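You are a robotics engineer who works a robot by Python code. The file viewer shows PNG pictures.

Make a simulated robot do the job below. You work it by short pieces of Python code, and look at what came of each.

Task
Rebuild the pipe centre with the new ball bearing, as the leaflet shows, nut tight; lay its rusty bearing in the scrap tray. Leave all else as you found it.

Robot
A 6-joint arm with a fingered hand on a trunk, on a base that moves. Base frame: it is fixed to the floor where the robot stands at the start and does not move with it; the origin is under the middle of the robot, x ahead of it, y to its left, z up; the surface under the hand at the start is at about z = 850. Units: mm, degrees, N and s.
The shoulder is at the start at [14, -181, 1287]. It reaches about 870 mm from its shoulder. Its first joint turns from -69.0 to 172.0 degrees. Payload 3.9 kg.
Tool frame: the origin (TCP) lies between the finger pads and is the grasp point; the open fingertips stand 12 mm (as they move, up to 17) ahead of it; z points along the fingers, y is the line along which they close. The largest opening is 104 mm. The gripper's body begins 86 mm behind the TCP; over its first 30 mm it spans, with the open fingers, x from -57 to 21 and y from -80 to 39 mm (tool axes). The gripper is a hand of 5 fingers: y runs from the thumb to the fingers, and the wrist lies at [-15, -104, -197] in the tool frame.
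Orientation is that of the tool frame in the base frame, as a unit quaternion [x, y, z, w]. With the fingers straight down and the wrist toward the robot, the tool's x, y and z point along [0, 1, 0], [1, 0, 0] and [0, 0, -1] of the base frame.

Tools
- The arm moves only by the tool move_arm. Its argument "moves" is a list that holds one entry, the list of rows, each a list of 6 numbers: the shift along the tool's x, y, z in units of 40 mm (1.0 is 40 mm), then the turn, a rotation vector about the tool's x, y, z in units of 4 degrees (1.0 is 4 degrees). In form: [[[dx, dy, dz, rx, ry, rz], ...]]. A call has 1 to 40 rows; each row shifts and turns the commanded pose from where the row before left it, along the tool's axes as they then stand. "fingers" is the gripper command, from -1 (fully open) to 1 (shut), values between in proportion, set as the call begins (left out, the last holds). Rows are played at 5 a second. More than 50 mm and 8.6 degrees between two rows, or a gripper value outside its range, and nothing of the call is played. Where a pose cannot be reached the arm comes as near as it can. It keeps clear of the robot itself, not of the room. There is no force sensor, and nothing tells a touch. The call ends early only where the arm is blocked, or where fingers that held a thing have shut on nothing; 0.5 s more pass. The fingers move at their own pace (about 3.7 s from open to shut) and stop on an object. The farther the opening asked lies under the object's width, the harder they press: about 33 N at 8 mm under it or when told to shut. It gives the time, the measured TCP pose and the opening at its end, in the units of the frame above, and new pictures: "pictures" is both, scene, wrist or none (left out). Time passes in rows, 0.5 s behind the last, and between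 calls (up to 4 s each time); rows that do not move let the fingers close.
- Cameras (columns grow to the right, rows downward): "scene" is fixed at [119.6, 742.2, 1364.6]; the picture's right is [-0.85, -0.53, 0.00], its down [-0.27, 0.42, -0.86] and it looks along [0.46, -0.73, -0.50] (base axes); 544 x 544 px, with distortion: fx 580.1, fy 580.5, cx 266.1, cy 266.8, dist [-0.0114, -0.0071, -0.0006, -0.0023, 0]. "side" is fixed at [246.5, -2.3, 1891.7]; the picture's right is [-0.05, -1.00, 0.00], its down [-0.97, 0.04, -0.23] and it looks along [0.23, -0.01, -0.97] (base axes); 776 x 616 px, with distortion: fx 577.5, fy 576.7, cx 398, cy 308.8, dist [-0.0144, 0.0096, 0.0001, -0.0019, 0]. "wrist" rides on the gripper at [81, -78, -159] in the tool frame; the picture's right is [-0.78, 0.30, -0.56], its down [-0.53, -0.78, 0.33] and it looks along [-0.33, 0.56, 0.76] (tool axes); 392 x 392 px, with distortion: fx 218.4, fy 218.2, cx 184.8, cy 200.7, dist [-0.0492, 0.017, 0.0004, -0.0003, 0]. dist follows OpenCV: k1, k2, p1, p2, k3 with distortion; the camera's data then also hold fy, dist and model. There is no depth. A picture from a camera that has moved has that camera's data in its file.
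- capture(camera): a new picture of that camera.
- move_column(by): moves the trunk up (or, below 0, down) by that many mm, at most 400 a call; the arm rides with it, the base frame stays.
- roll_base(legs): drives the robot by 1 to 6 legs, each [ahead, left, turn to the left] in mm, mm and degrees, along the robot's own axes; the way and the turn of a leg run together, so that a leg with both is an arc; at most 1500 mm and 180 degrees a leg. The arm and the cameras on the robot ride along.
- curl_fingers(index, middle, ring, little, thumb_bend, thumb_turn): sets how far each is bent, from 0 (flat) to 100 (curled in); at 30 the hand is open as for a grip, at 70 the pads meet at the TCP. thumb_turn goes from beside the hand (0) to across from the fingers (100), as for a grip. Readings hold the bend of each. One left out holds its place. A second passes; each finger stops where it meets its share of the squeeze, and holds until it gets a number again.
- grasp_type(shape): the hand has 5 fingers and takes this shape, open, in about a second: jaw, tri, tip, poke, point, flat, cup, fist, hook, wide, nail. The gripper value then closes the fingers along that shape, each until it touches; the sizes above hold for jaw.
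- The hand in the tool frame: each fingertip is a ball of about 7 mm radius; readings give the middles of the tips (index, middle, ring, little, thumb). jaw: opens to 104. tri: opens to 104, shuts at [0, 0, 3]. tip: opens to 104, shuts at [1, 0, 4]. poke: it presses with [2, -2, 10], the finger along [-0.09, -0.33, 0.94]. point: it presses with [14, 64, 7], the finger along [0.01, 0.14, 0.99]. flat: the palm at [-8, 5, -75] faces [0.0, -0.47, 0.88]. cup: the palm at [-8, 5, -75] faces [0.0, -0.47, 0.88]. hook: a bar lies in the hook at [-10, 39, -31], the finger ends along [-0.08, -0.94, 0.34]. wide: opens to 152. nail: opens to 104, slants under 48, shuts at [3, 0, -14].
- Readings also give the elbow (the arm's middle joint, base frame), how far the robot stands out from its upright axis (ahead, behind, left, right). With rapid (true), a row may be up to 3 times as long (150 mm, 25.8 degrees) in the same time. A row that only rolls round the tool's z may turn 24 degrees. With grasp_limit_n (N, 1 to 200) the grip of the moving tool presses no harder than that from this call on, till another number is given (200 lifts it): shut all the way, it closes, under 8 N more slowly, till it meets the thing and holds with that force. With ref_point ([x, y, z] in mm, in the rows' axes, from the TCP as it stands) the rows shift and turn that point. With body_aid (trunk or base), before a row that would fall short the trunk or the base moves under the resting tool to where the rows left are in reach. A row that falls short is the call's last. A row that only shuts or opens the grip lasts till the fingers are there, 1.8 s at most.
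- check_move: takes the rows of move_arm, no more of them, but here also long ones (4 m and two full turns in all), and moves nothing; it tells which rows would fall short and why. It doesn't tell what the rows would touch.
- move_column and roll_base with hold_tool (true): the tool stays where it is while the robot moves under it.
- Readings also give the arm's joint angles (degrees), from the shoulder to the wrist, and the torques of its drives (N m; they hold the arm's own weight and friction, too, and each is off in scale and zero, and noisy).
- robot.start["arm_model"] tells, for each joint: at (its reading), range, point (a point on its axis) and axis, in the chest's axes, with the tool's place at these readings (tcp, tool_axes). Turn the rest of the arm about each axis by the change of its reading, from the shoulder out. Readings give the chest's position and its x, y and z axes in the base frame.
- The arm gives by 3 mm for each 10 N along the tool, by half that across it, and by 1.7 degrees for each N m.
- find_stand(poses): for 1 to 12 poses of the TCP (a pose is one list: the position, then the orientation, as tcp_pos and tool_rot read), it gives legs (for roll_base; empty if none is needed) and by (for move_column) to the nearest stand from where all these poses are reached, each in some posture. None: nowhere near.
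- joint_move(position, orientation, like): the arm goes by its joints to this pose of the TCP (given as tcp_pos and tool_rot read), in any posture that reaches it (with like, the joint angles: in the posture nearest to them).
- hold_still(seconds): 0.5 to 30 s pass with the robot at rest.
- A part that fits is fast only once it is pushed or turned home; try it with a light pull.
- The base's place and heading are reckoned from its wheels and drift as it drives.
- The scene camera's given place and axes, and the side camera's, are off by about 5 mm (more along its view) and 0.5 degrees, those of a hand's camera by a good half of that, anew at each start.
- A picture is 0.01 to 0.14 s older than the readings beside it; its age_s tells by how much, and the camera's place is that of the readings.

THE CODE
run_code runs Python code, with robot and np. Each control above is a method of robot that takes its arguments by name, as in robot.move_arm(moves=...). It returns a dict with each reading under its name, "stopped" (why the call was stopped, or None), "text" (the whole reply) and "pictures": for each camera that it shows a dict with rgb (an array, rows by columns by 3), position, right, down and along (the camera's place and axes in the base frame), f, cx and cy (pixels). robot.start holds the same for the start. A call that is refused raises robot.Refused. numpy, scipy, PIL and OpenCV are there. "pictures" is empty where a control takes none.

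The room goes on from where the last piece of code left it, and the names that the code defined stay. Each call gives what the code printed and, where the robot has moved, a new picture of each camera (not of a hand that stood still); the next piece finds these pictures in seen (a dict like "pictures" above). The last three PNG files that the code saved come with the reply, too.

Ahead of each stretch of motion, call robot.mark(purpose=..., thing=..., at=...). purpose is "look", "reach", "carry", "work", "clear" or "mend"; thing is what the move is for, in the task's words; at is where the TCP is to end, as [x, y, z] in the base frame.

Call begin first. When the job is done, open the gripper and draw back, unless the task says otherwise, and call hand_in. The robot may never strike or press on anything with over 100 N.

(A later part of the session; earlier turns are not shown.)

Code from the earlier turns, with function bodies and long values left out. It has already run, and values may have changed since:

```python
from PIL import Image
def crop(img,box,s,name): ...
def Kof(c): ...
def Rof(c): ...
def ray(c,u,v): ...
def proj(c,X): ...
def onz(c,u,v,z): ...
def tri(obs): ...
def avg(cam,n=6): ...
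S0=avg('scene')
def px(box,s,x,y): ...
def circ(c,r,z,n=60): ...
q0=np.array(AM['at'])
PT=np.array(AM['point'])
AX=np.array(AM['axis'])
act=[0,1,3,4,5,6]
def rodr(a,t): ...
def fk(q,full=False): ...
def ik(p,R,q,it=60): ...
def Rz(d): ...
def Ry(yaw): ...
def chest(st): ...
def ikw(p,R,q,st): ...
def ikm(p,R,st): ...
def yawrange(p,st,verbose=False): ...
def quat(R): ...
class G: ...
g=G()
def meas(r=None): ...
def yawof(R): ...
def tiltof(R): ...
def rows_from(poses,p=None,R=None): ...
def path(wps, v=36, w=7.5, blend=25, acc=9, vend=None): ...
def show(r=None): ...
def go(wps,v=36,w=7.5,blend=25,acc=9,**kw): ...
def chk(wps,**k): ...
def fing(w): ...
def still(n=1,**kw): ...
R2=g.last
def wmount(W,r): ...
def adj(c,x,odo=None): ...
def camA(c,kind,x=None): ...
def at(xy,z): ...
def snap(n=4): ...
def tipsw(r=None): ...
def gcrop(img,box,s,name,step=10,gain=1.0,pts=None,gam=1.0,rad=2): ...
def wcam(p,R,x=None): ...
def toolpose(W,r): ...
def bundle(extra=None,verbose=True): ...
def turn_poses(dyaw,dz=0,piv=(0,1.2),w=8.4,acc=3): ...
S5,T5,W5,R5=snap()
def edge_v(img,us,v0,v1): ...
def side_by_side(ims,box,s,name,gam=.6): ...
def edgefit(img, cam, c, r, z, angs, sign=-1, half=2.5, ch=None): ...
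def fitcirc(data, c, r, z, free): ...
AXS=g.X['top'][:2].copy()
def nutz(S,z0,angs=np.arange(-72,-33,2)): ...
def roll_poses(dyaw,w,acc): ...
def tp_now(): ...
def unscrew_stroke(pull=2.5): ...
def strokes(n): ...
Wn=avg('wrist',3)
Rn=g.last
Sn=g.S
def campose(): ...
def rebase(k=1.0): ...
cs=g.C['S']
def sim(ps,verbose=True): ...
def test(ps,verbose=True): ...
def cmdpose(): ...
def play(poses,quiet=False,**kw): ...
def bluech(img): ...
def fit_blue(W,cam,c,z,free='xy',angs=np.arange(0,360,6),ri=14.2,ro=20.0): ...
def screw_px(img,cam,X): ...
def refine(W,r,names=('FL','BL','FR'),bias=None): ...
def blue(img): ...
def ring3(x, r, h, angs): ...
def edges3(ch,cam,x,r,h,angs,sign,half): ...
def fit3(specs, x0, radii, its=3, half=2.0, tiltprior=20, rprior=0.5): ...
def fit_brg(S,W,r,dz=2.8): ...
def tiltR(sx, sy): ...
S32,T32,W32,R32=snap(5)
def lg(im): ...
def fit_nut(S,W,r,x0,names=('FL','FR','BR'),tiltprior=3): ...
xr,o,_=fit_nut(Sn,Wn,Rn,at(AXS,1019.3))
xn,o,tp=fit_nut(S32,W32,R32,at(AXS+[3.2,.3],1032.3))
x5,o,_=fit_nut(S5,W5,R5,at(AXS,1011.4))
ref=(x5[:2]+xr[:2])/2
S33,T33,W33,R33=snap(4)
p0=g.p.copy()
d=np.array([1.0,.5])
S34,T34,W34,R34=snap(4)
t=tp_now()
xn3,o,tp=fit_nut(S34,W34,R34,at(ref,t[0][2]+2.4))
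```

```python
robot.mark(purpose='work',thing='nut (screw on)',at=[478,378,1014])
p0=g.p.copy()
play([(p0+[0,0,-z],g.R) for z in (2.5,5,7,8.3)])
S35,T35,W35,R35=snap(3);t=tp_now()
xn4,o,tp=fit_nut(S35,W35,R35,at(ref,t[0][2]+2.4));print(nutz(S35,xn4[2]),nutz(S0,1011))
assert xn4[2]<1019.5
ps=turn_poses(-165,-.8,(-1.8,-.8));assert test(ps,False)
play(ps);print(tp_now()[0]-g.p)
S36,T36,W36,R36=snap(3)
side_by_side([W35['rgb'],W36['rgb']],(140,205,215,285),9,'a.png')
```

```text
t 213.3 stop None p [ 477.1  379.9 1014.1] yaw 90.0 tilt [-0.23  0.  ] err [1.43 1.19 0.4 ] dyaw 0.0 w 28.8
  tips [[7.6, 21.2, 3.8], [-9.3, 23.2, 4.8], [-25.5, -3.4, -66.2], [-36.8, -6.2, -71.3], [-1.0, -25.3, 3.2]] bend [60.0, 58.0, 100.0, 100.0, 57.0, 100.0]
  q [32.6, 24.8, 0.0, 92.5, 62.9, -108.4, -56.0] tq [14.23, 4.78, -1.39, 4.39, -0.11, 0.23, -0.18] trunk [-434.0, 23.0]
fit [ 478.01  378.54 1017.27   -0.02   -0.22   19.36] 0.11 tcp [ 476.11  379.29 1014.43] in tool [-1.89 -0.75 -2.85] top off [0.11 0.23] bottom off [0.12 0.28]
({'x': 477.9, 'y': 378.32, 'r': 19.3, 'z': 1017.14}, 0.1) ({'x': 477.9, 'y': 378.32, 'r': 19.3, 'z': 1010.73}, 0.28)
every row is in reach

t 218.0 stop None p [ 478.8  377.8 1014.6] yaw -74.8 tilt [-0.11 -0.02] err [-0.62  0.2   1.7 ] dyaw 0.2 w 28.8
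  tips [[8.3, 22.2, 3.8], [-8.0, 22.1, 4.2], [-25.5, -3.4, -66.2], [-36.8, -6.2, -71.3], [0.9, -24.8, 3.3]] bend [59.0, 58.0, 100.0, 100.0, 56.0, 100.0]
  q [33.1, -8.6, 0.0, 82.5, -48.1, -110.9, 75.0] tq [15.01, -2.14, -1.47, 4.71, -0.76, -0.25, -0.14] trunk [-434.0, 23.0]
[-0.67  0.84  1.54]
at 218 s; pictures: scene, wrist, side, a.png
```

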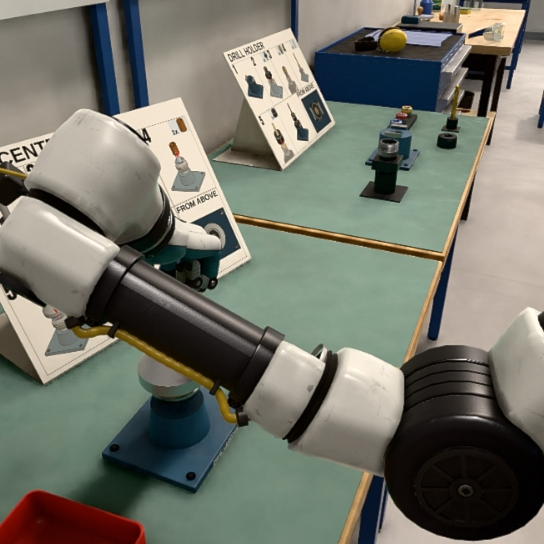

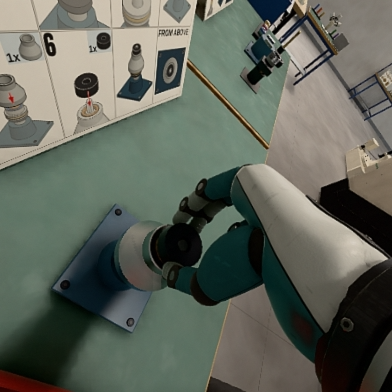

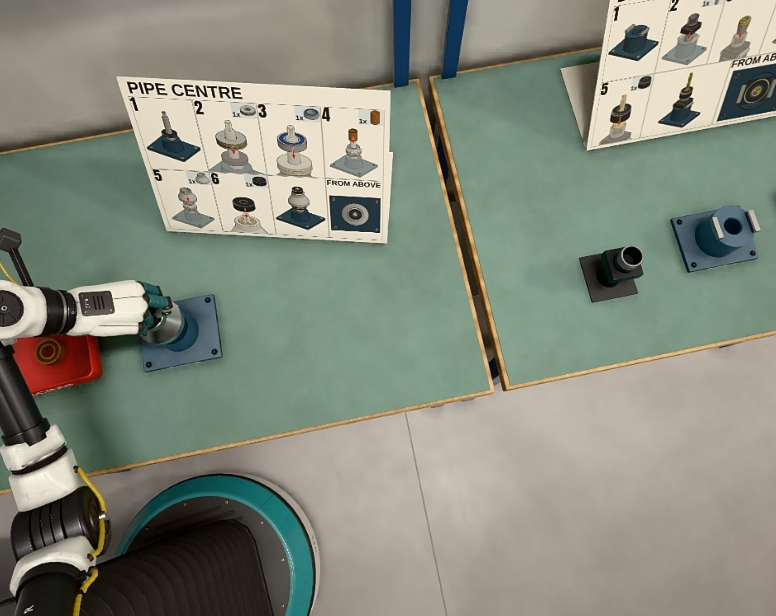

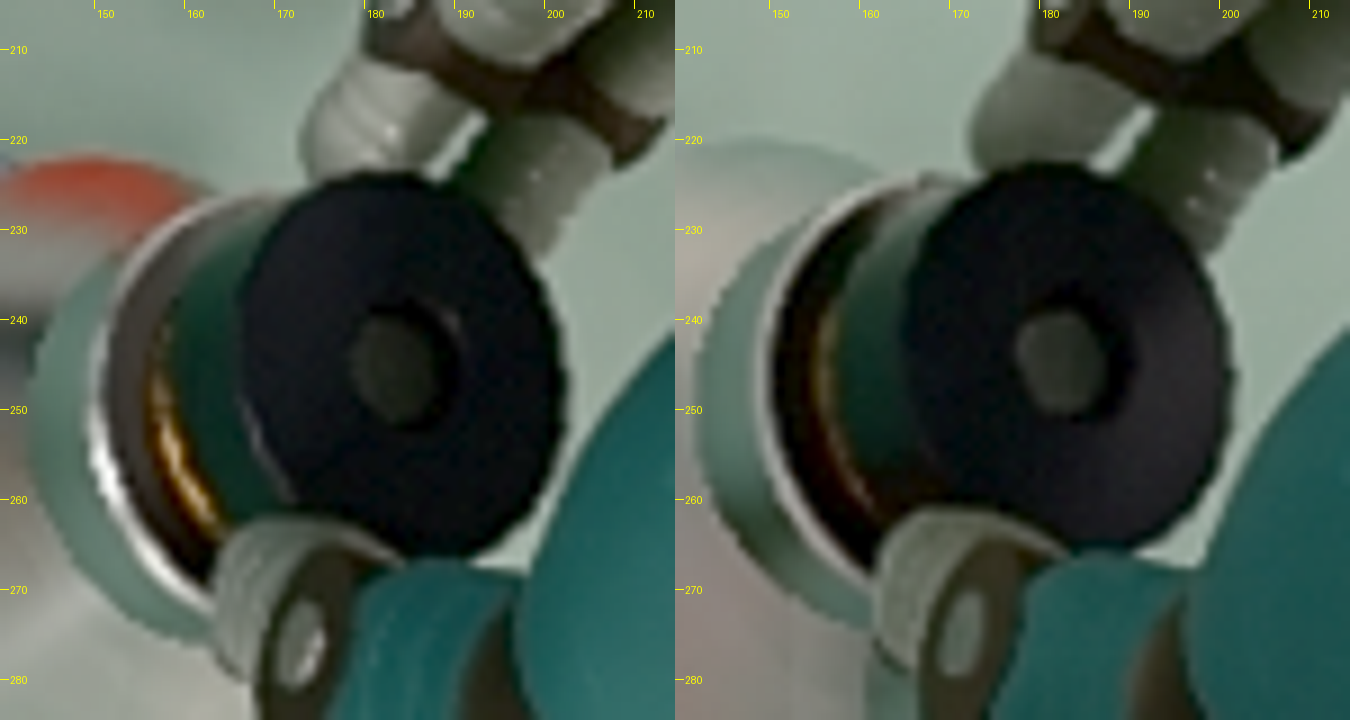

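```python
g.nz=1017.14;g.hist2=[g.nz]
AXN=AXS+[0.1,0]
def swing_back(zn):
    zg=zn-3.3;p0,R0=g.p,g.R;y=yawof(R0)
    ps=[(p0,R0),(at(AXN,zg),Ry(y+6))]
    g.p,g.R=ps[-1];ps+=roll_poses(95-(y+6),18,9);g.p,g.R=p0,R0
    r=play(ps,quiet=True,fingers=fing(54))
    g.S=avg('scene',4);d,e=nutz(g.S,zn)
    print('back err',tp_now()[0]-g.p,'w',r['grip_width'],'nut z',d['z'],e,'t',r['clock']);return d['z']
def screw(force=20,ang=170,w=13,acc=6.5,dz=1.5):
    p0,R0=g.p,g.R;y=yawof(R0);p1=p0+[0,0,-dz]
    ps=[(p0,R0),(p1,Ry(y-4))];g.p,g.R=ps[-1];ps+=roll_poses(-(ang-4),w,acc);g.p,g.R=p0,R0
    return play(ps,fingers=1.0,grasp_limit_n=force)
z=swing_back(g.nz-.7)
side_by_side([S35['rgb'],g.S['rgb']],(145,295,195,350),13,'a.png')
```

```text
back err [1.06 1.62 0.29] w 53.5 nut z 1016.37 0.19 t 222.1
at 222 s; pictures: scene, wrist, side, a.png
```

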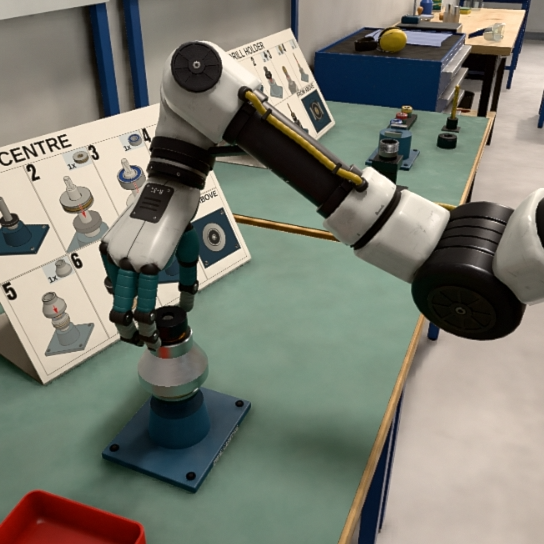

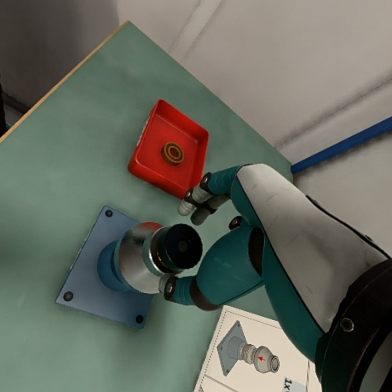

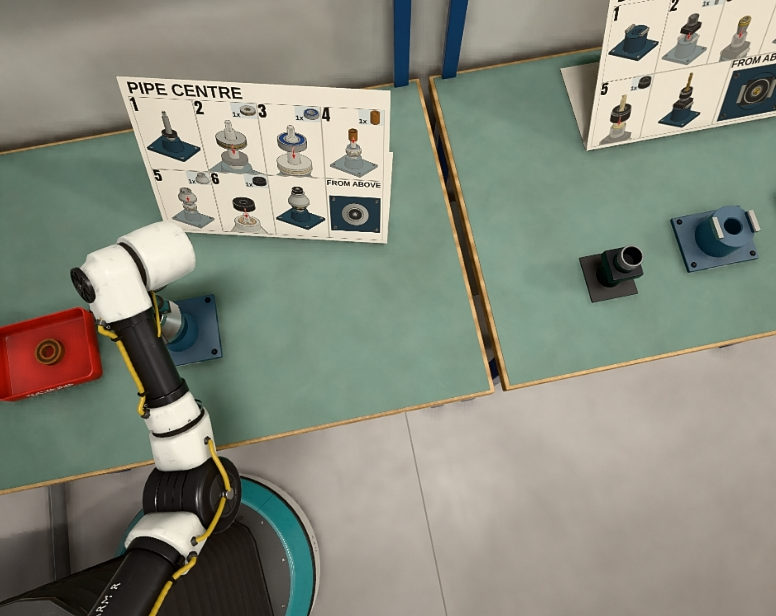

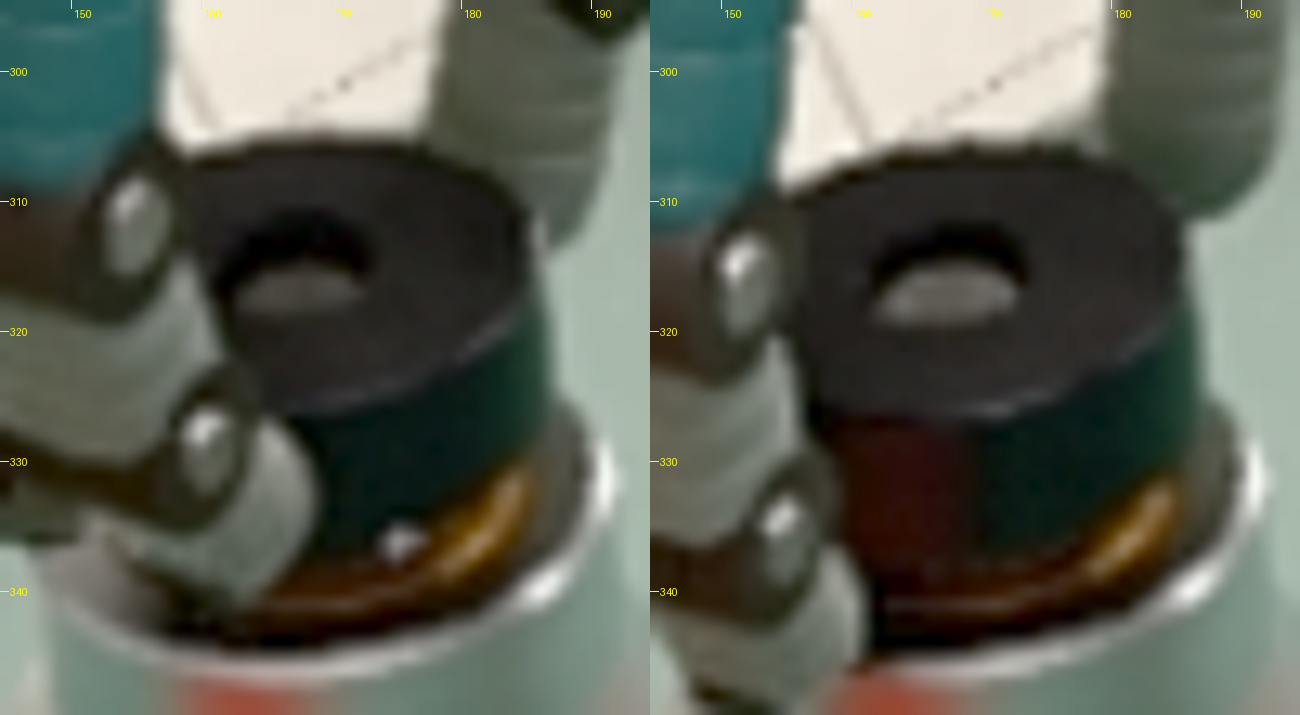

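```python
g.nz=z;g.hist2.append(z)
g.p=g.p+[.4,1.1,.2]
def screw(force=20,ang=170,w=13,acc=6.5,dz=1.2):
    p0,R0=g.p,g.R;y=yawof(R0);p1=at(AXN,p0[2]-dz)
    ps=[(p0,R0),(p1,Ry(y-4))];g.p,g.R=ps[-1];ps+=roll_poses(-(ang-4),w,acc);g.p,g.R=p0,R0
    return play(ps,fingers=1.0,grasp_limit_n=force)
for i in range(6):
    screw();z=swing_back(g.nz-.75);dz=g.nz-z;g.nz=z;g.hist2.append(z)
    if not .3<dz<1.3 or z<1012.1:break
print(g.hist2,np.array(g.hist)-.24)
side_by_side([S0['rgb'],g.S['rgb']],(145,295,195,350),13,'a.png')
```

```text
t 226.8 stop None p [ 477.3  377.2 1012.4] yaw -74.9 tilt [ 0.39 -0.3 ] err [-0.7  -1.12  0.26] dyaw 0.1 w 27.8
  tips [[8.8, 20.9, 3.8], [-8.9, 20.8, 3.4], [-24.8, -5.1, -63.9], [-36.9, -5.2, -71.4], [2.0, -25.0, 2.4]] bend [59.0, 59.0, 100.0, 100.0, 56.0, 100.0]
  q [32.5, -8.7, 0.0, 83.0, -48.5, -110.4, 75.2] tq [15.83, -1.86, -1.49, 5.51, -1.32, -0.69, -0.27] trunk [-434.0, 23.0]
back err [-2.17  0.07  1.02] w 53.8 nut z 1015.62 0.21 t 230.8
t 235.7 stop None p [ 477.6  377.  1011.9] yaw -75.4 tilt [ 0.01 -0.11] err [-0.4  -1.32  0.78] dyaw -0.4 w 29.7
  tips [[8.6, 22.3, 4.2], [-8.6, 21.0, 4.5], [-24.7, -4.5, -65.0], [-36.8, -5.9, -70.7], [2.0, -25.2, 2.9]] bend [58.0, 59.0, 100.0, 100.0, 56.0, 100.0]
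  q [32.9, -8.7, 0.0, 82.3, -48.4, -110.8, 75.6] tq [14.88, -2.36, -1.46, 5.05, -1.39, -0.65, -0.24] trunk [-434.0, 23.0]
back err [-0.66 -0.8   0.17] w 53.6 nut z 1014.6 0.23 t 239.7
t 244.3 stop None p [ 477.9  378.  1011.3] yaw -75.2 tilt [0.21 0.14] err [-0.1  -0.32  0.93] dyaw -0.2 w 28.5
  tips [[9.1, 21.8, 4.0], [-9.6, 21.5, 4.0], [-25.0, -5.3, -65.0], [-36.9, -5.1, -70.1], [2.1, -24.0, 2.2]] bend [58.0, 58.0, 100.0, 100.0, 57.0, 100.0]
  q [32.5, -8.8, 0.0, 82.9, -48.3, -110.6, 75.6] tq [15.4, -1.58, -1.42, 5.49, -1.62, -0.88, -0.25] trunk [-434.0, 23.0]
back err [-0.79  0.14  0.15] w 53.9 nut z 1013.72 0.17 t 248.3
t 253.0 stop None p [ 476.3  378.8 1008.8] yaw -75.1 tilt [ 0.48 -0.17] err [-1.7   0.48 -0.55] dyaw -0.1 w 29.3
  tips [[9.4, 22.1, 3.7], [-9.6, 22.6, 3.9], [-24.7, -4.4, -66.1], [-37.0, -6.4, -70.4], [2.1, -24.1, 3.3]] bend [59.0, 58.0, 100.0, 100.0, 56.0, 100.0]
  q [32.4, -8.8, 0.0, 82.6, -48.5, -110.2, 75.7] tq [14.86, -1.35, -1.31, 5.18, -1.37, -0.81, -0.29] trunk [-434.0, 23.0]
back err [-0.22 -0.96  0.42] w 54.1 nut z 1013.07 0.19 t 257.0
t 261.4 stop None p [ 478.1  379.2 1009. ] yaw -75.2 tilt [ 0.47 -0.05] err [0.1  0.88 0.53] dyaw -0.2 w 28.2
  tips [[8.9, 20.9, 4.2], [-8.1, 23.0, 4.5], [-24.7, -4.0, -65.4], [-37.6, -5.3, -71.5], [-0.8, -23.8, 2.3]] bend [58.0, 58.0, 100.0, 100.0, 57.0, 100.0]
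  q [32.4, -8.9, 0.0, 82.6, -48.4, -110.2, 75.9] tq [15.07, -2.5, -1.43, 5.23, -1.34, -1.0, -0.27] trunk [-434.0, 23.0]
back err [-0.64  0.28  0.05] w 53.8 nut z 1012.3 0.17 t 265.4
t 270.3 stop None p [ 477.1  378.5 1008.3] yaw -75.4 tilt [ 0.47 -0.06] err [-0.9   0.18  0.48] dyaw -0.4 w 29.8
  tips [[8.4, 21.8, 4.1], [-8.8, 22.0, 3.9], [-24.4, -4.7, -65.0], [-37.4, -5.2, -70.3], [1.4, -25.0, 2.9]] bend [59.0, 59.0, 100.0, 100.0, 56.0, 100.0]
  q [32.3, -8.8, 0.0, 82.6, -48.4, -110.2, 76.1] tq [14.58, -1.18, -1.34, 5.09, -1.61, -1.07, -0.33] trunk [-434.0, 23.0]
back err [-0.73 -0.87  0.95] w 54.1 nut z 1011.71 0.18 t 274.3
[1017.14, 1016.37, 1015.62, 1014.6, 1013.72, 1013.07, 1012.3, 1011.71] [1010.73 1011.29 1011.96 1012.56 1013.38 1014.26 1015.02 1015.86 1016.8  1019.28]
at 274 s; pictures: scene, wrist, side, a.png
```

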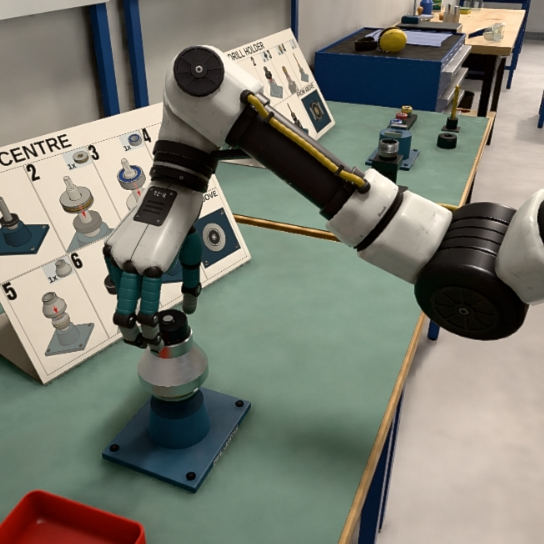

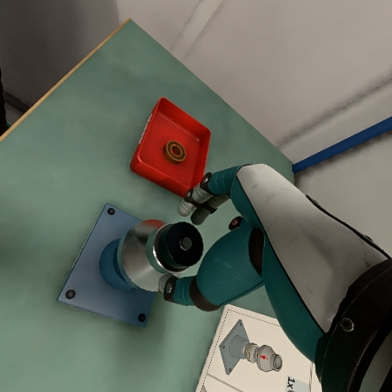

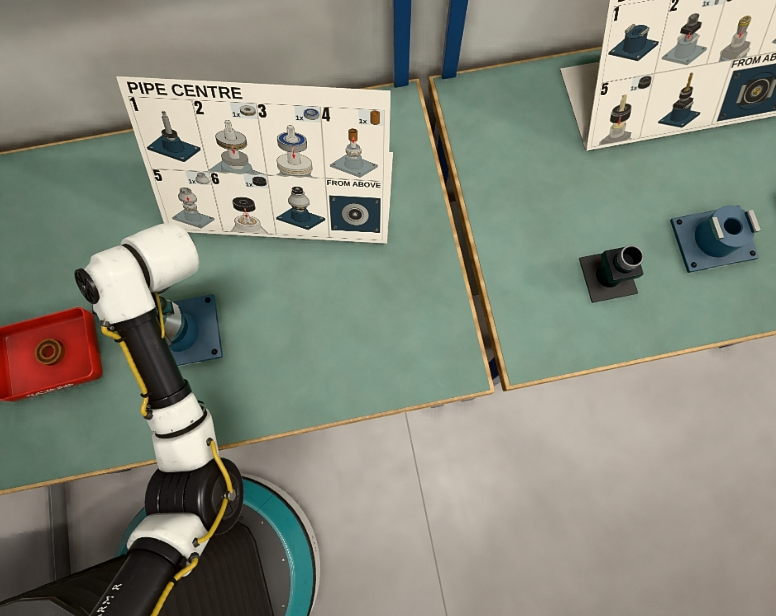

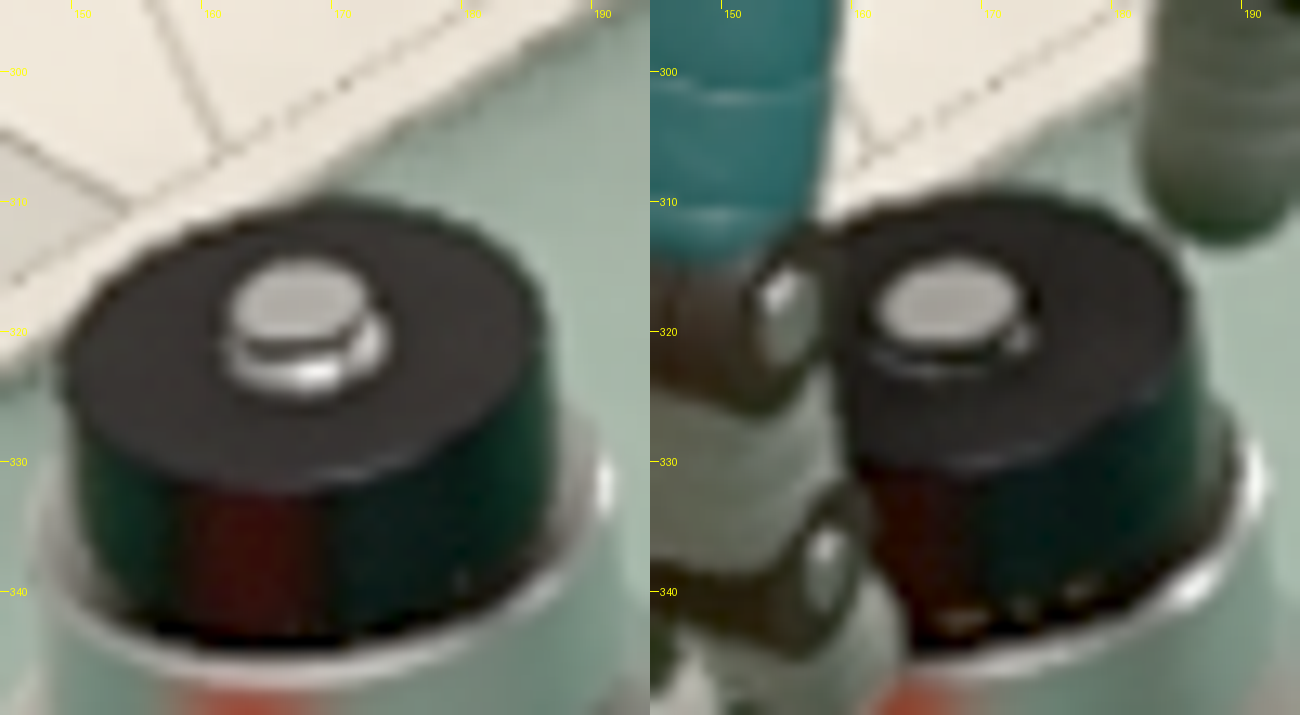

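```python
g.p=g.p+[-.6,-.3,.3]
screw();z=swing_back(g.nz-.65);g.nz=z;g.hist2.append(z)
side_by_side([S0['rgb'],g.S['rgb']],(145,295,195,350),13,'a.png')
```

```text
t 279.0 stop None p [ 479.5  379.2 1007.8] yaw -75.4 tilt [ 0.26 -0.2 ] err [1.5  0.88 0.45] dyaw -0.4 w 29.9
  tips [[9.7, 21.4, 4.0], [-8.1, 23.3, 3.8], [-25.3, -5.3, -64.7], [-37.4, -4.6, -71.3], [0.5, -24.2, 3.2]] bend [59.0, 58.0, 100.0, 100.0, 57.0, 100.0]
  q [32.5, -8.8, 0.0, 82.0, -48.4, -110.1, 76.3] tq [15.0, -2.4, -1.39, 5.01, -1.34, -0.6, -0.19] trunk [-434.0, 23.0]
back err [-0.47 -1.25 -1.63] w 54.2 nut z 1010.91 0.21 t 283.0
at 283 s; pictures: scene, wrist, side, a.png
```

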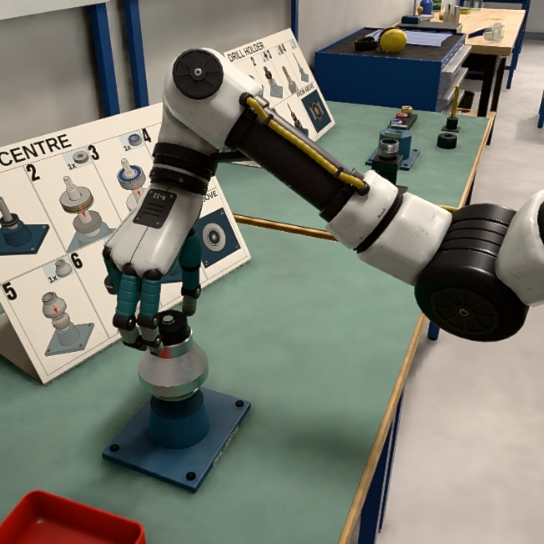

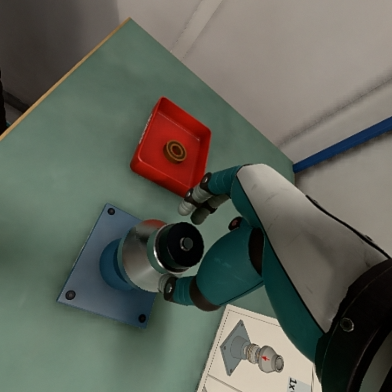

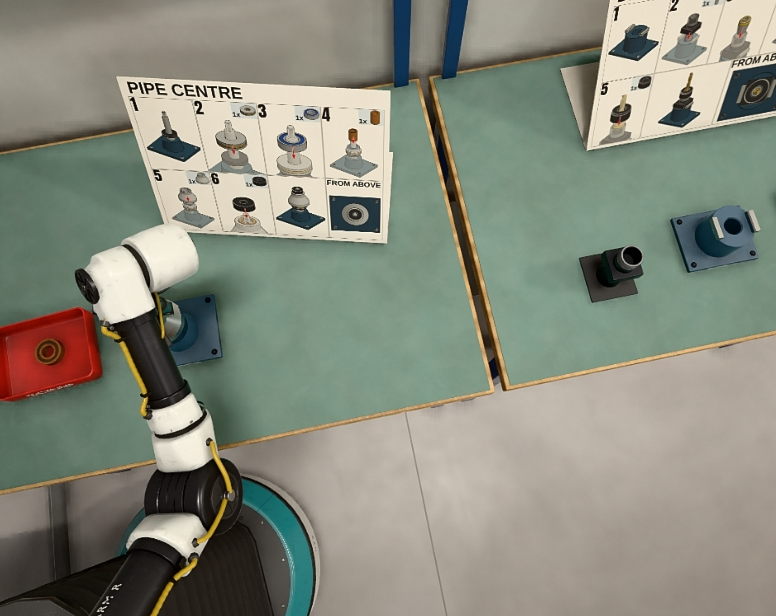

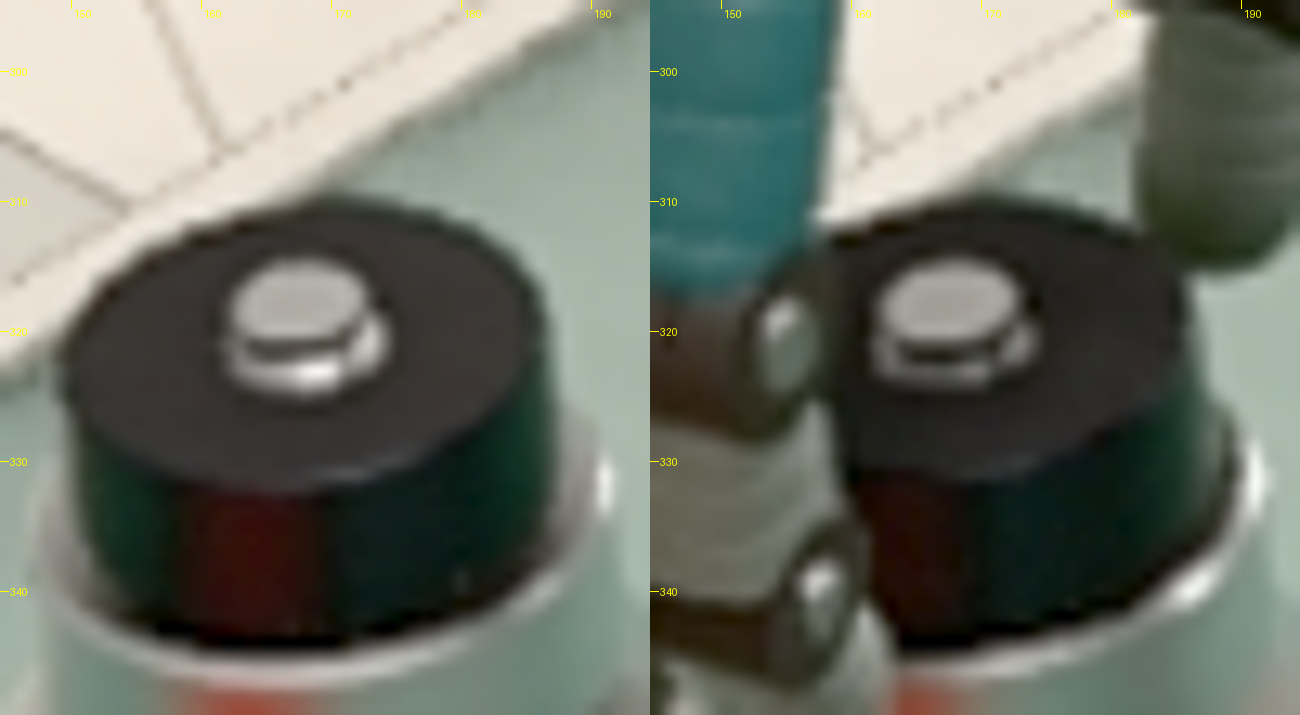

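```python
robot.mark(purpose='work',thing='nut (tighten)',at=[478,378,1007])
p1=g.p+[.2,.7,1.0]
play([(p1,g.R)]*5,fingers=1.0,grasp_limit_n=200)
Wa=avg('wrist',2)
play(turn_poses(-80,-.3,(0,0),8,4));Wb=avg('wrist',2)
play(turn_poses(-30,0,(0,0),6,4));Wc=avg('wrist',2)
S37=avg('scene',4);print(nutz(S37,1010.7))
side_by_side([Wa['rgb'],Wb['rgb'],Wc['rgb']],(145,195,220,300),6,'a.png')
side_by_side([S0['rgb'],S37['rgb']],(135,290,205,355),10,'b.png')
```

```text
t 284.4 stop None p [ 477.2  378.1 1009.3] yaw 95.0 tilt [-0.23  0.1 ] err [-1.   -0.92  0.54] dyaw 0.0 w 29.7
  tips [[8.5, 21.3, 4.0], [-8.4, 21.5, 4.0], [-24.7, -7.3, -59.8], [-34.7, -7.9, -64.6], [-0.1, -23.7, 3.1]] bend [58.0, 59.0, 97.0, 99.0, 57.0, 100.0]
  q [34.2, 23.8, 0.0, 88.8, 62.7, -110.6, -62.0] tq [16.79, 4.32, -1.36, 5.94, 0.09, 0.4, -0.05] trunk [-434.0, 23.0]
t 287.3 stop None p [ 476.1  380.7 1007.8] yaw 15.4 tilt [-0.11  0.23] err [-2.1   1.68 -0.66] dyaw 0.4 w 24.5
  tips [[8.7, 21.1, 4.4], [-9.2, 22.2, 4.2], [-25.0, -4.1, -65.9], [-36.8, -6.7, -70.4], [-3.8, -24.1, 3.3]] bend [59.0, 59.0, 100.0, 100.0, 58.0, 100.0]
  q [18.2, 10.4, 0.0, 112.4, 9.9, -93.1, 3.9] tq [14.31, 3.31, -1.53, 7.23, -1.52, 1.03, 0.11] trunk [-434.0, 23.0]
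t 289.0 stop None p [ 476.9  373.5 1007.6] yaw -14.4 tilt [ 0.32 -0.04] err [-1.3  -5.52 -0.86] dyaw 0.6 w 23.8
  tips [[8.3, 22.0, 4.5], [-9.6, 19.0, 3.6], [-25.0, -4.1, -65.9], [-36.8, -6.7, -70.4], [-4.3, -22.6, 2.0]] bend [58.0, 61.0, 100.0, 100.0, 58.0, 100.0]
  q [20.0, -1.1, 0.0, 107.8, -18.7, -93.8, 22.6] tq [15.78, -3.93, -1.47, 6.79, 0.22, 0.65, 0.48] trunk [-434.0, 23.0]
({'x': 477.9, 'y': 378.32, 'r': 19.3, 'z': 1010.69}, 0.14)
at 289 s; pictures: scene, wrist, side, a.png, b.png
```

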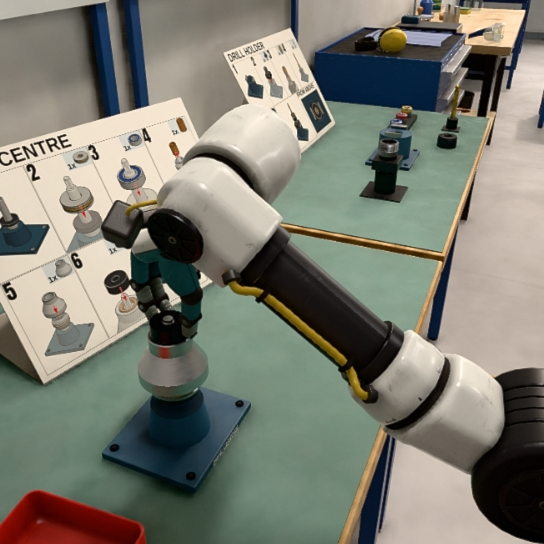

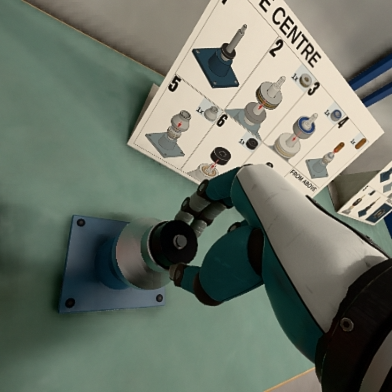

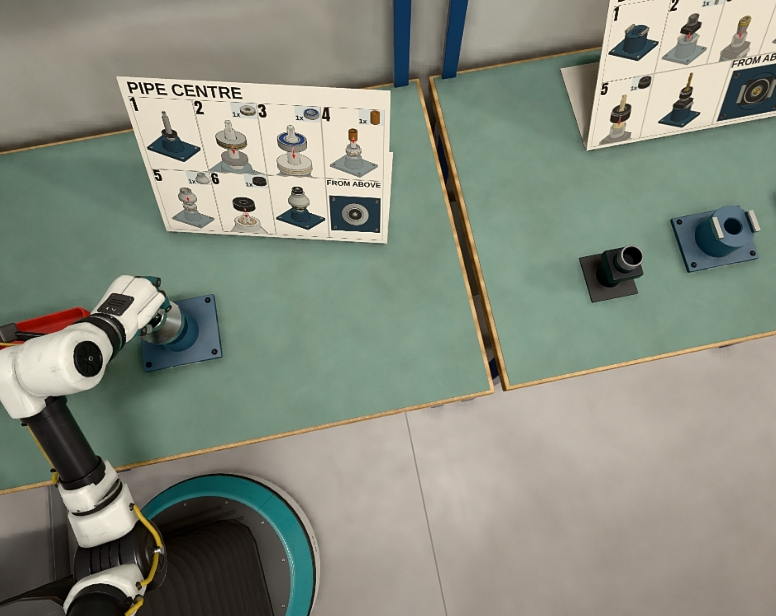

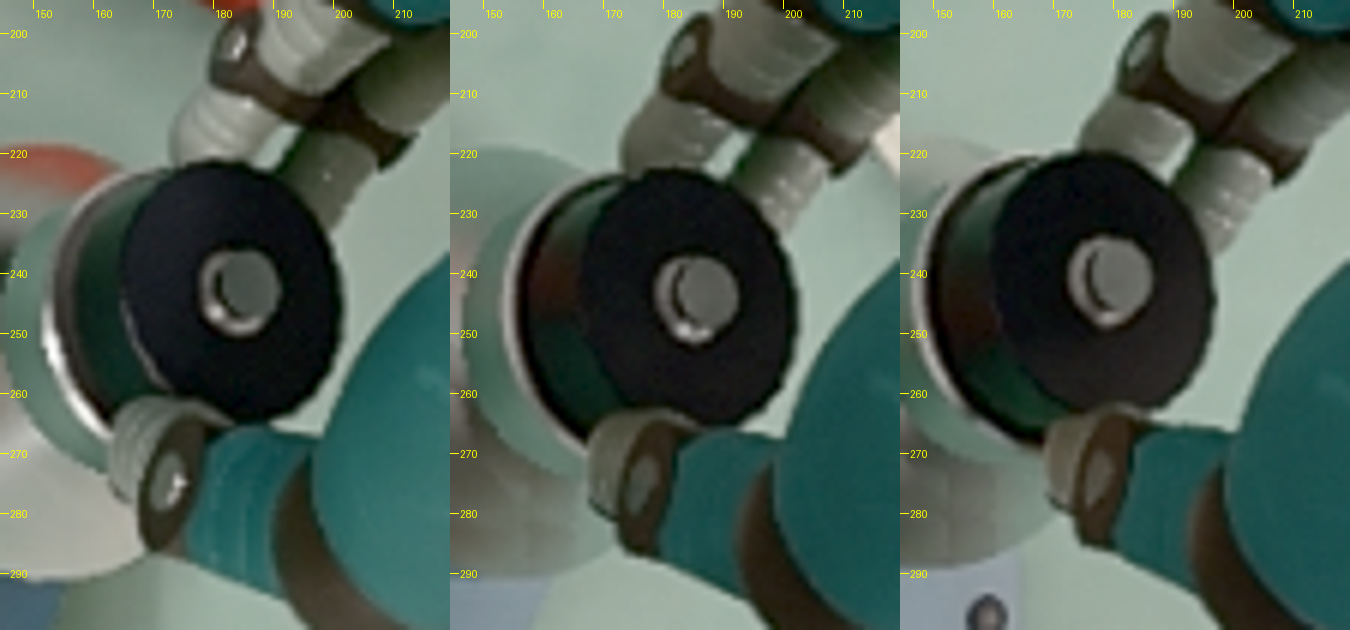

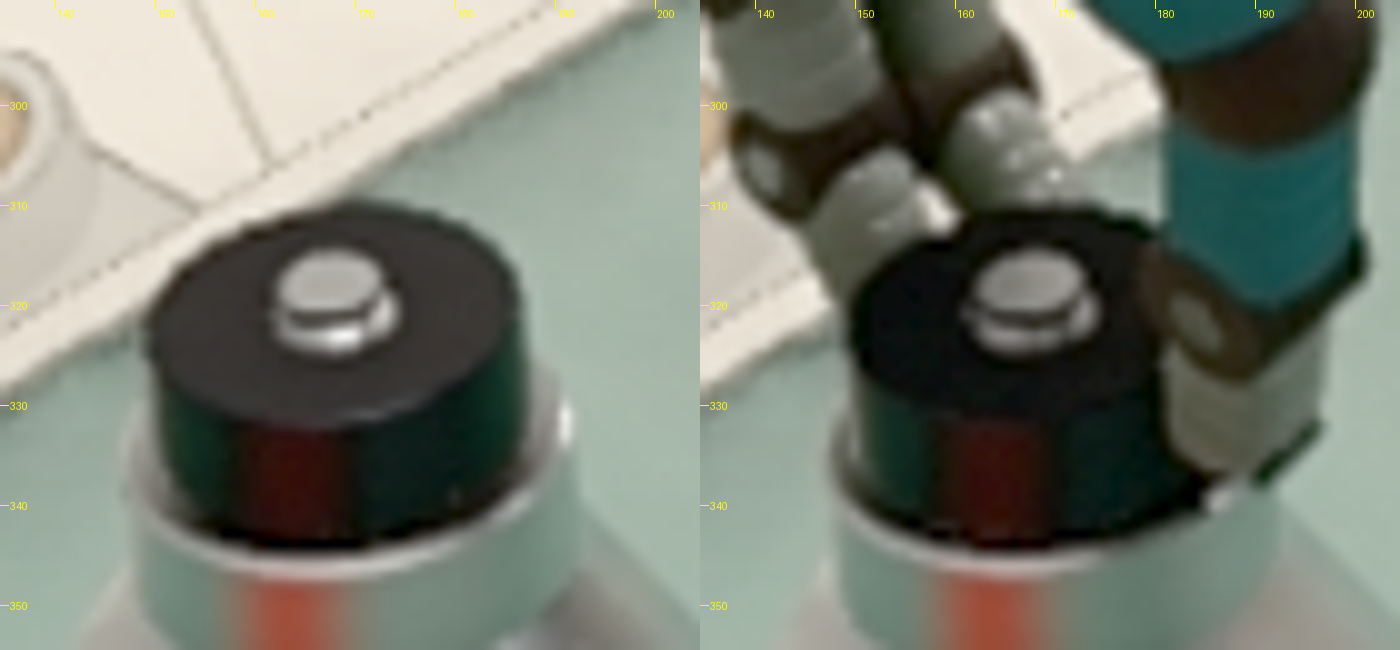

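```python
def frames(q):
    R=np.eye(3);t=np.zeros(3);out=[]
    for i in act:
        pt=R@PT[i]+t;ax=R@AX[i];Ri=rodr(AX[i],np.radians(q[i]-q0[i]));t=R@(PT[i]-Ri@PT[i])+t;R=R@Ri;out.append((pt,ax,R.copy(),R@PT[i]+t))
    return out
def Yg(q):
    F=frames(q);Y=np.zeros((6,24));up=np.array([0,0,1.])
    for j in range(6):
        for k in range(j,6):
            Y[j,4*k]=F[j][1]@np.cross((F[k][3]-F[j][0])/1000,up)
            for a in range(3):Y[j,4*k+1+a]=F[j][1]@np.cross(F[k][2][:,a]*.1,up)
    return np.c_[Y,np.eye(6)]
free=[r for _,_,r in g.log if r['grip_width']>50]+[robot.start,R2]
sg=np.array([.5,.5,.3,.12,.1,.04])
A=np.vstack([Yg(np.array(r['joint angles']))/sg[:,None] for r in free]);bb=np.concatenate([np.array(r['joint torques'])[act]/sg for r in free])
th=np.linalg.solve(A.T@A+1e-3*np.eye(30),A.T@bb);print(len(free),((A@th-bb).reshape(-1,6)*sg).std(0))
def wrench(r):
    q=np.array(r['joint angles']);d=np.array(r['joint torques'])[act]-Yg(q)@th
    pp,RR,pts,axs=fk(q,True);cR=np.array(r['chest axes']).T;p,R=meas(r);c=pp+cR.T@(at(AXS,1004)-p)
    J=np.r_[np.cross(axs,(c-pts)/1000).T,axs.T];W_=np.diag(1/np.array([20,20,20,.4,.4,2.]))
    M=np.vstack([J.T/sg[:,None],W_]);w=np.linalg.lstsq(M,np.r_[d/sg,np.zeros(6)],rcond=None)[0];return cR@w[:3],cR@w[3:]
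for _,_,r in g.log[-9:]:print(round(yawof(meas(r)[1])),r['grip_width'],*wrench(r))
print('first loosening',*wrench(R5))
```

```text
29 [0.37 0.38 0.17 0.06 0.06 0.03]
-75 28.2 [-4.54  1.03  0.31] [-0.06  0.12 -0.16]
95 53.8 [1.23 0.45 0.03] [-0.17  0.2   0.13]
-75 29.8 [-4.5  -1.55 -0.22] [-0.03  0.17 -0.11]
95 54.1 [-0.02  0.51  0.26] [-0.18  0.02  0.06]
-75 29.9 [-2.92  1.05 -0.89] [-0.24  0.03 -0.16]
95 54.2 [ 0.13 -0.54  0.86] [0.1  0.12 0.1 ]
95 29.7 [-0.36  0.27  1.44] [-0.05 -0.01 -0.05]
15 24.5 [-0.36 -1.23  3.73] [-0.1  -0.06 -0.39]
-14 23.8 [-1.51  9.81  4.54] [-0.29  0.43 -0.62]
first loosening [ 0.92 -1.24 -3.75] [-0.15  0.18  0.12]
at 289 s; pictures: none, as the robot has not moved
```

```python
r=play(turn_poses(-15,0,(0,0),4,3));print(*wrench(r));Wd=avg('wrist',3)
S38=avg('scene',4);print(nutz(S38,1010.7))
side_by_side([Wb['rgb'],Wc['rgb'],Wd['rgb']],(145,195,220,300),6,'a.png')
side_by_side([S37['rgb'],S38['rgb']],(135,290,205,355),10,'b.png')
```

```text
t 290.6 stop None p [ 473.7  365.4 1008.1] yaw -30.9 tilt [-0.09 -1.24] err [ -4.5  -13.62  -0.36] dyaw -0.9 w 16.3
  tips [[8.9, 20.6, 4.0], [-8.0, 8.5, 1.0], [-25.0, -4.1, -65.9], [-36.8, -6.7, -70.4], [-8.4, 0.1, -5.2]] bend [59.0, 70.0, 100.0, 100.0, 66.0, 100.0]
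  q [22.1, -5.3, 0.0, 102.3, -32.6, -95.5, 34.9] tq [20.82, -14.84, -1.42, 6.6, 5.19, 2.22, 0.65] trunk [-434.0, 23.0]
[ 3.65 31.27  6.51] [0.33 0.78 0.19]
({'x': 477.9, 'y': 378.32, 'r': 19.3, 'z': 1010.89}, 0.28)
at 291 s; pictures: scene, wrist, side, a.png, b.png
```

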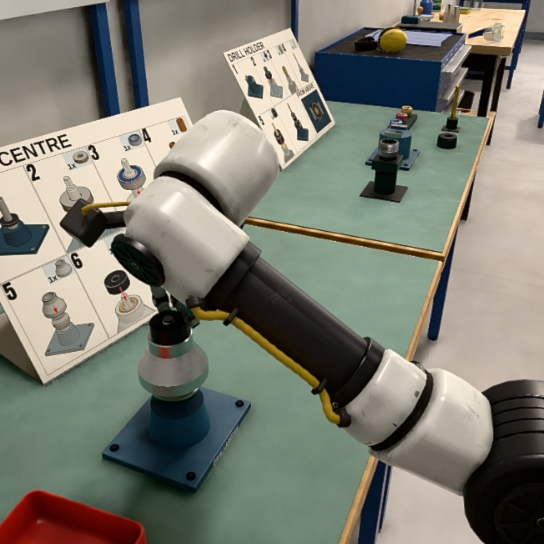

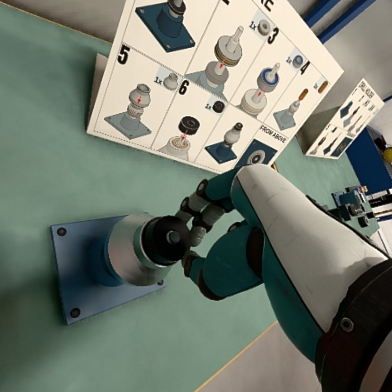

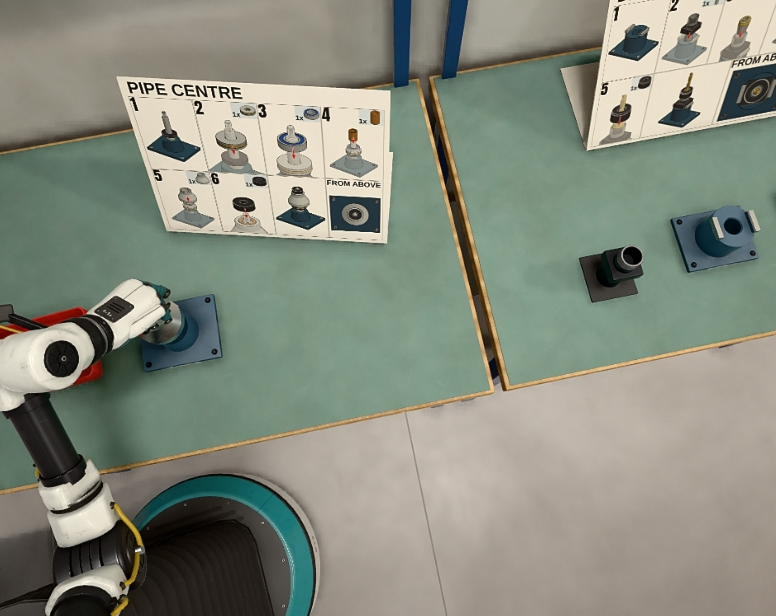

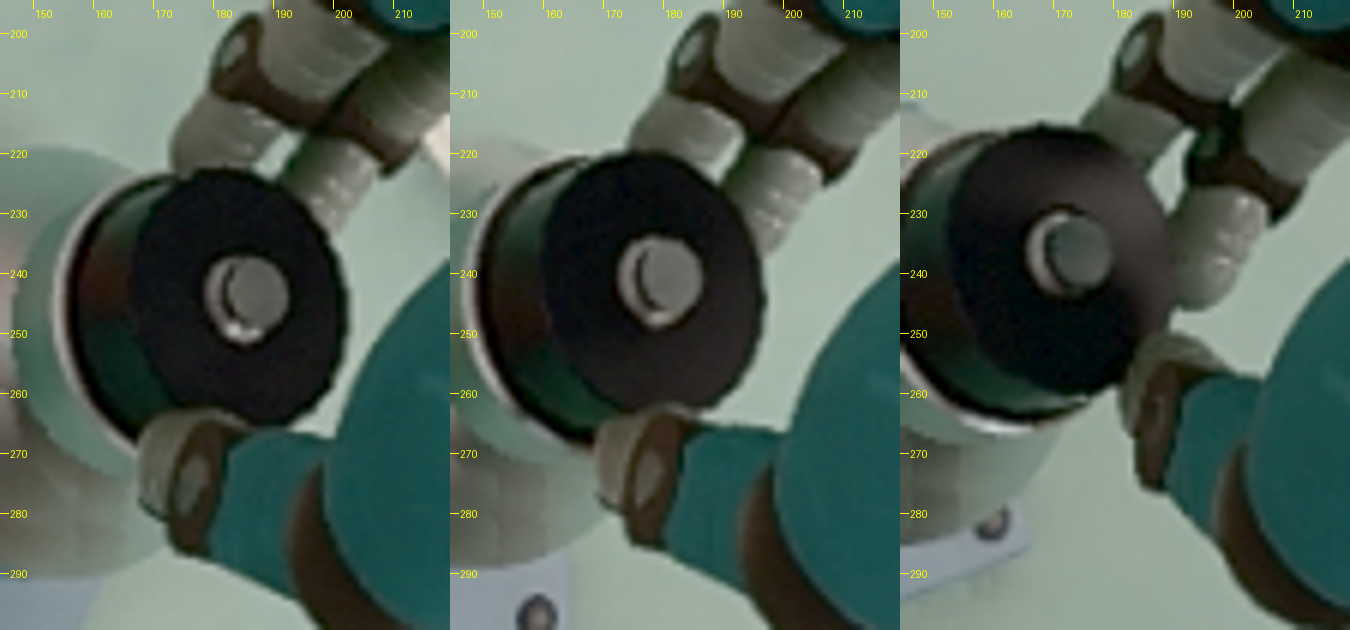

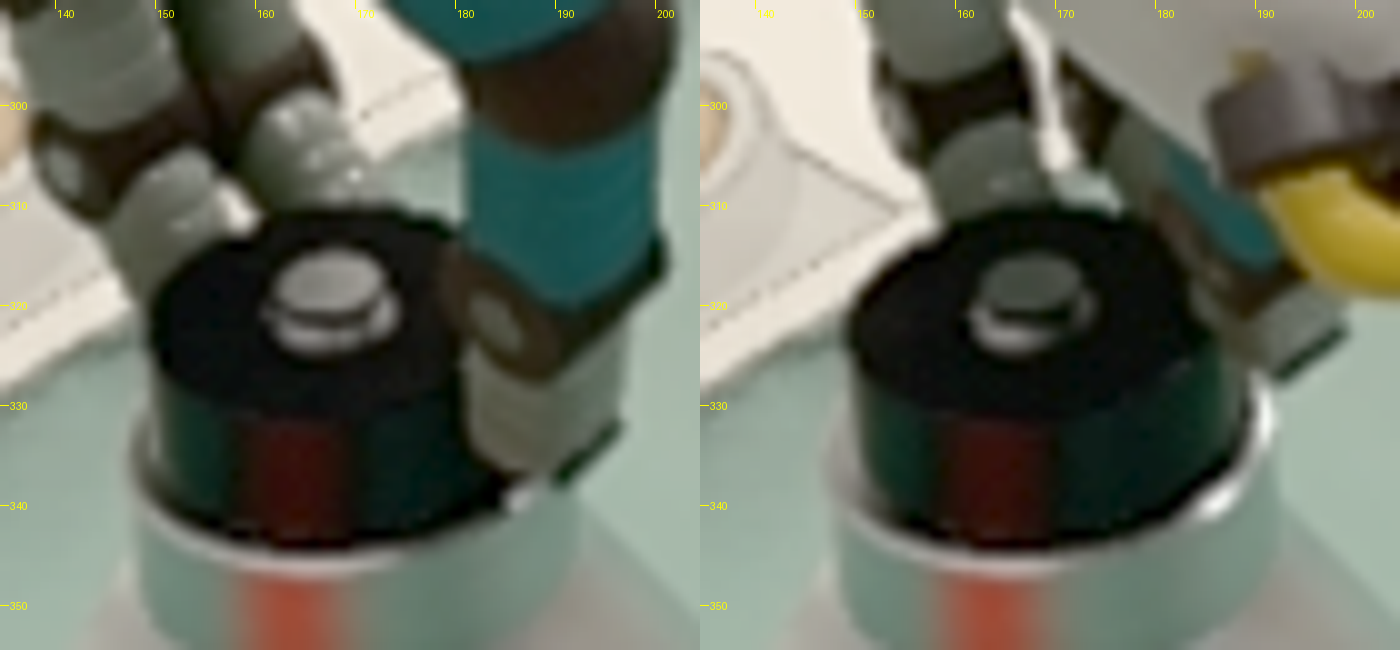

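```python
robot.mark(purpose='mend',thing='nut (grip slipped)',at=[478,378,1008])
pc=g.p.copy();pm=meas()[0];dd=np.r_[(pm-pc)[:2],0]
play([(pc+dd*.6,g.R)]+[(pc+dd*1.1,g.R)]*6,fingers=fing(56));print(*wrench(g.last))
S39=avg('scene',4);print(nutz(S39,1010.7));We=avg('wrist',2)
gcrop(We['rgb'],(130,190,230,310),7,'a.png',gam=.6)
```

```text
t 292.1 stop None p [ 471.5  363.7 1008. ] yaw -30.0 tilt [-0.2  -0.11] err [-1.75 -0.34 -0.46] dyaw 0.0 w 57.0
  tips [[9.3, 36.1, 4.6], [-9.9, 34.7, 3.7], [-26.2, -6.6, -54.4], [-35.6, -7.6, -62.0], [-0.1, -35.5, 3.0]] bend [48.0, 49.0, 95.0, 96.0, 47.0, 100.0]
  q [21.2, -3.0, 0.0, 104.3, -28.6, -96.5, 34.8] tq [13.72, 0.19, -1.35, 5.67, -1.0, 0.62, -0.1] trunk [-434.0, 23.0]
[ 1.03 -0.46 -0.09] [0.11 0.2  0.02]
({'x': 477.9, 'y': 378.32, 'r': 19.3, 'z': 1010.74}, 0.2)
at 292 s; pictures: scene, wrist, side, a.png
```

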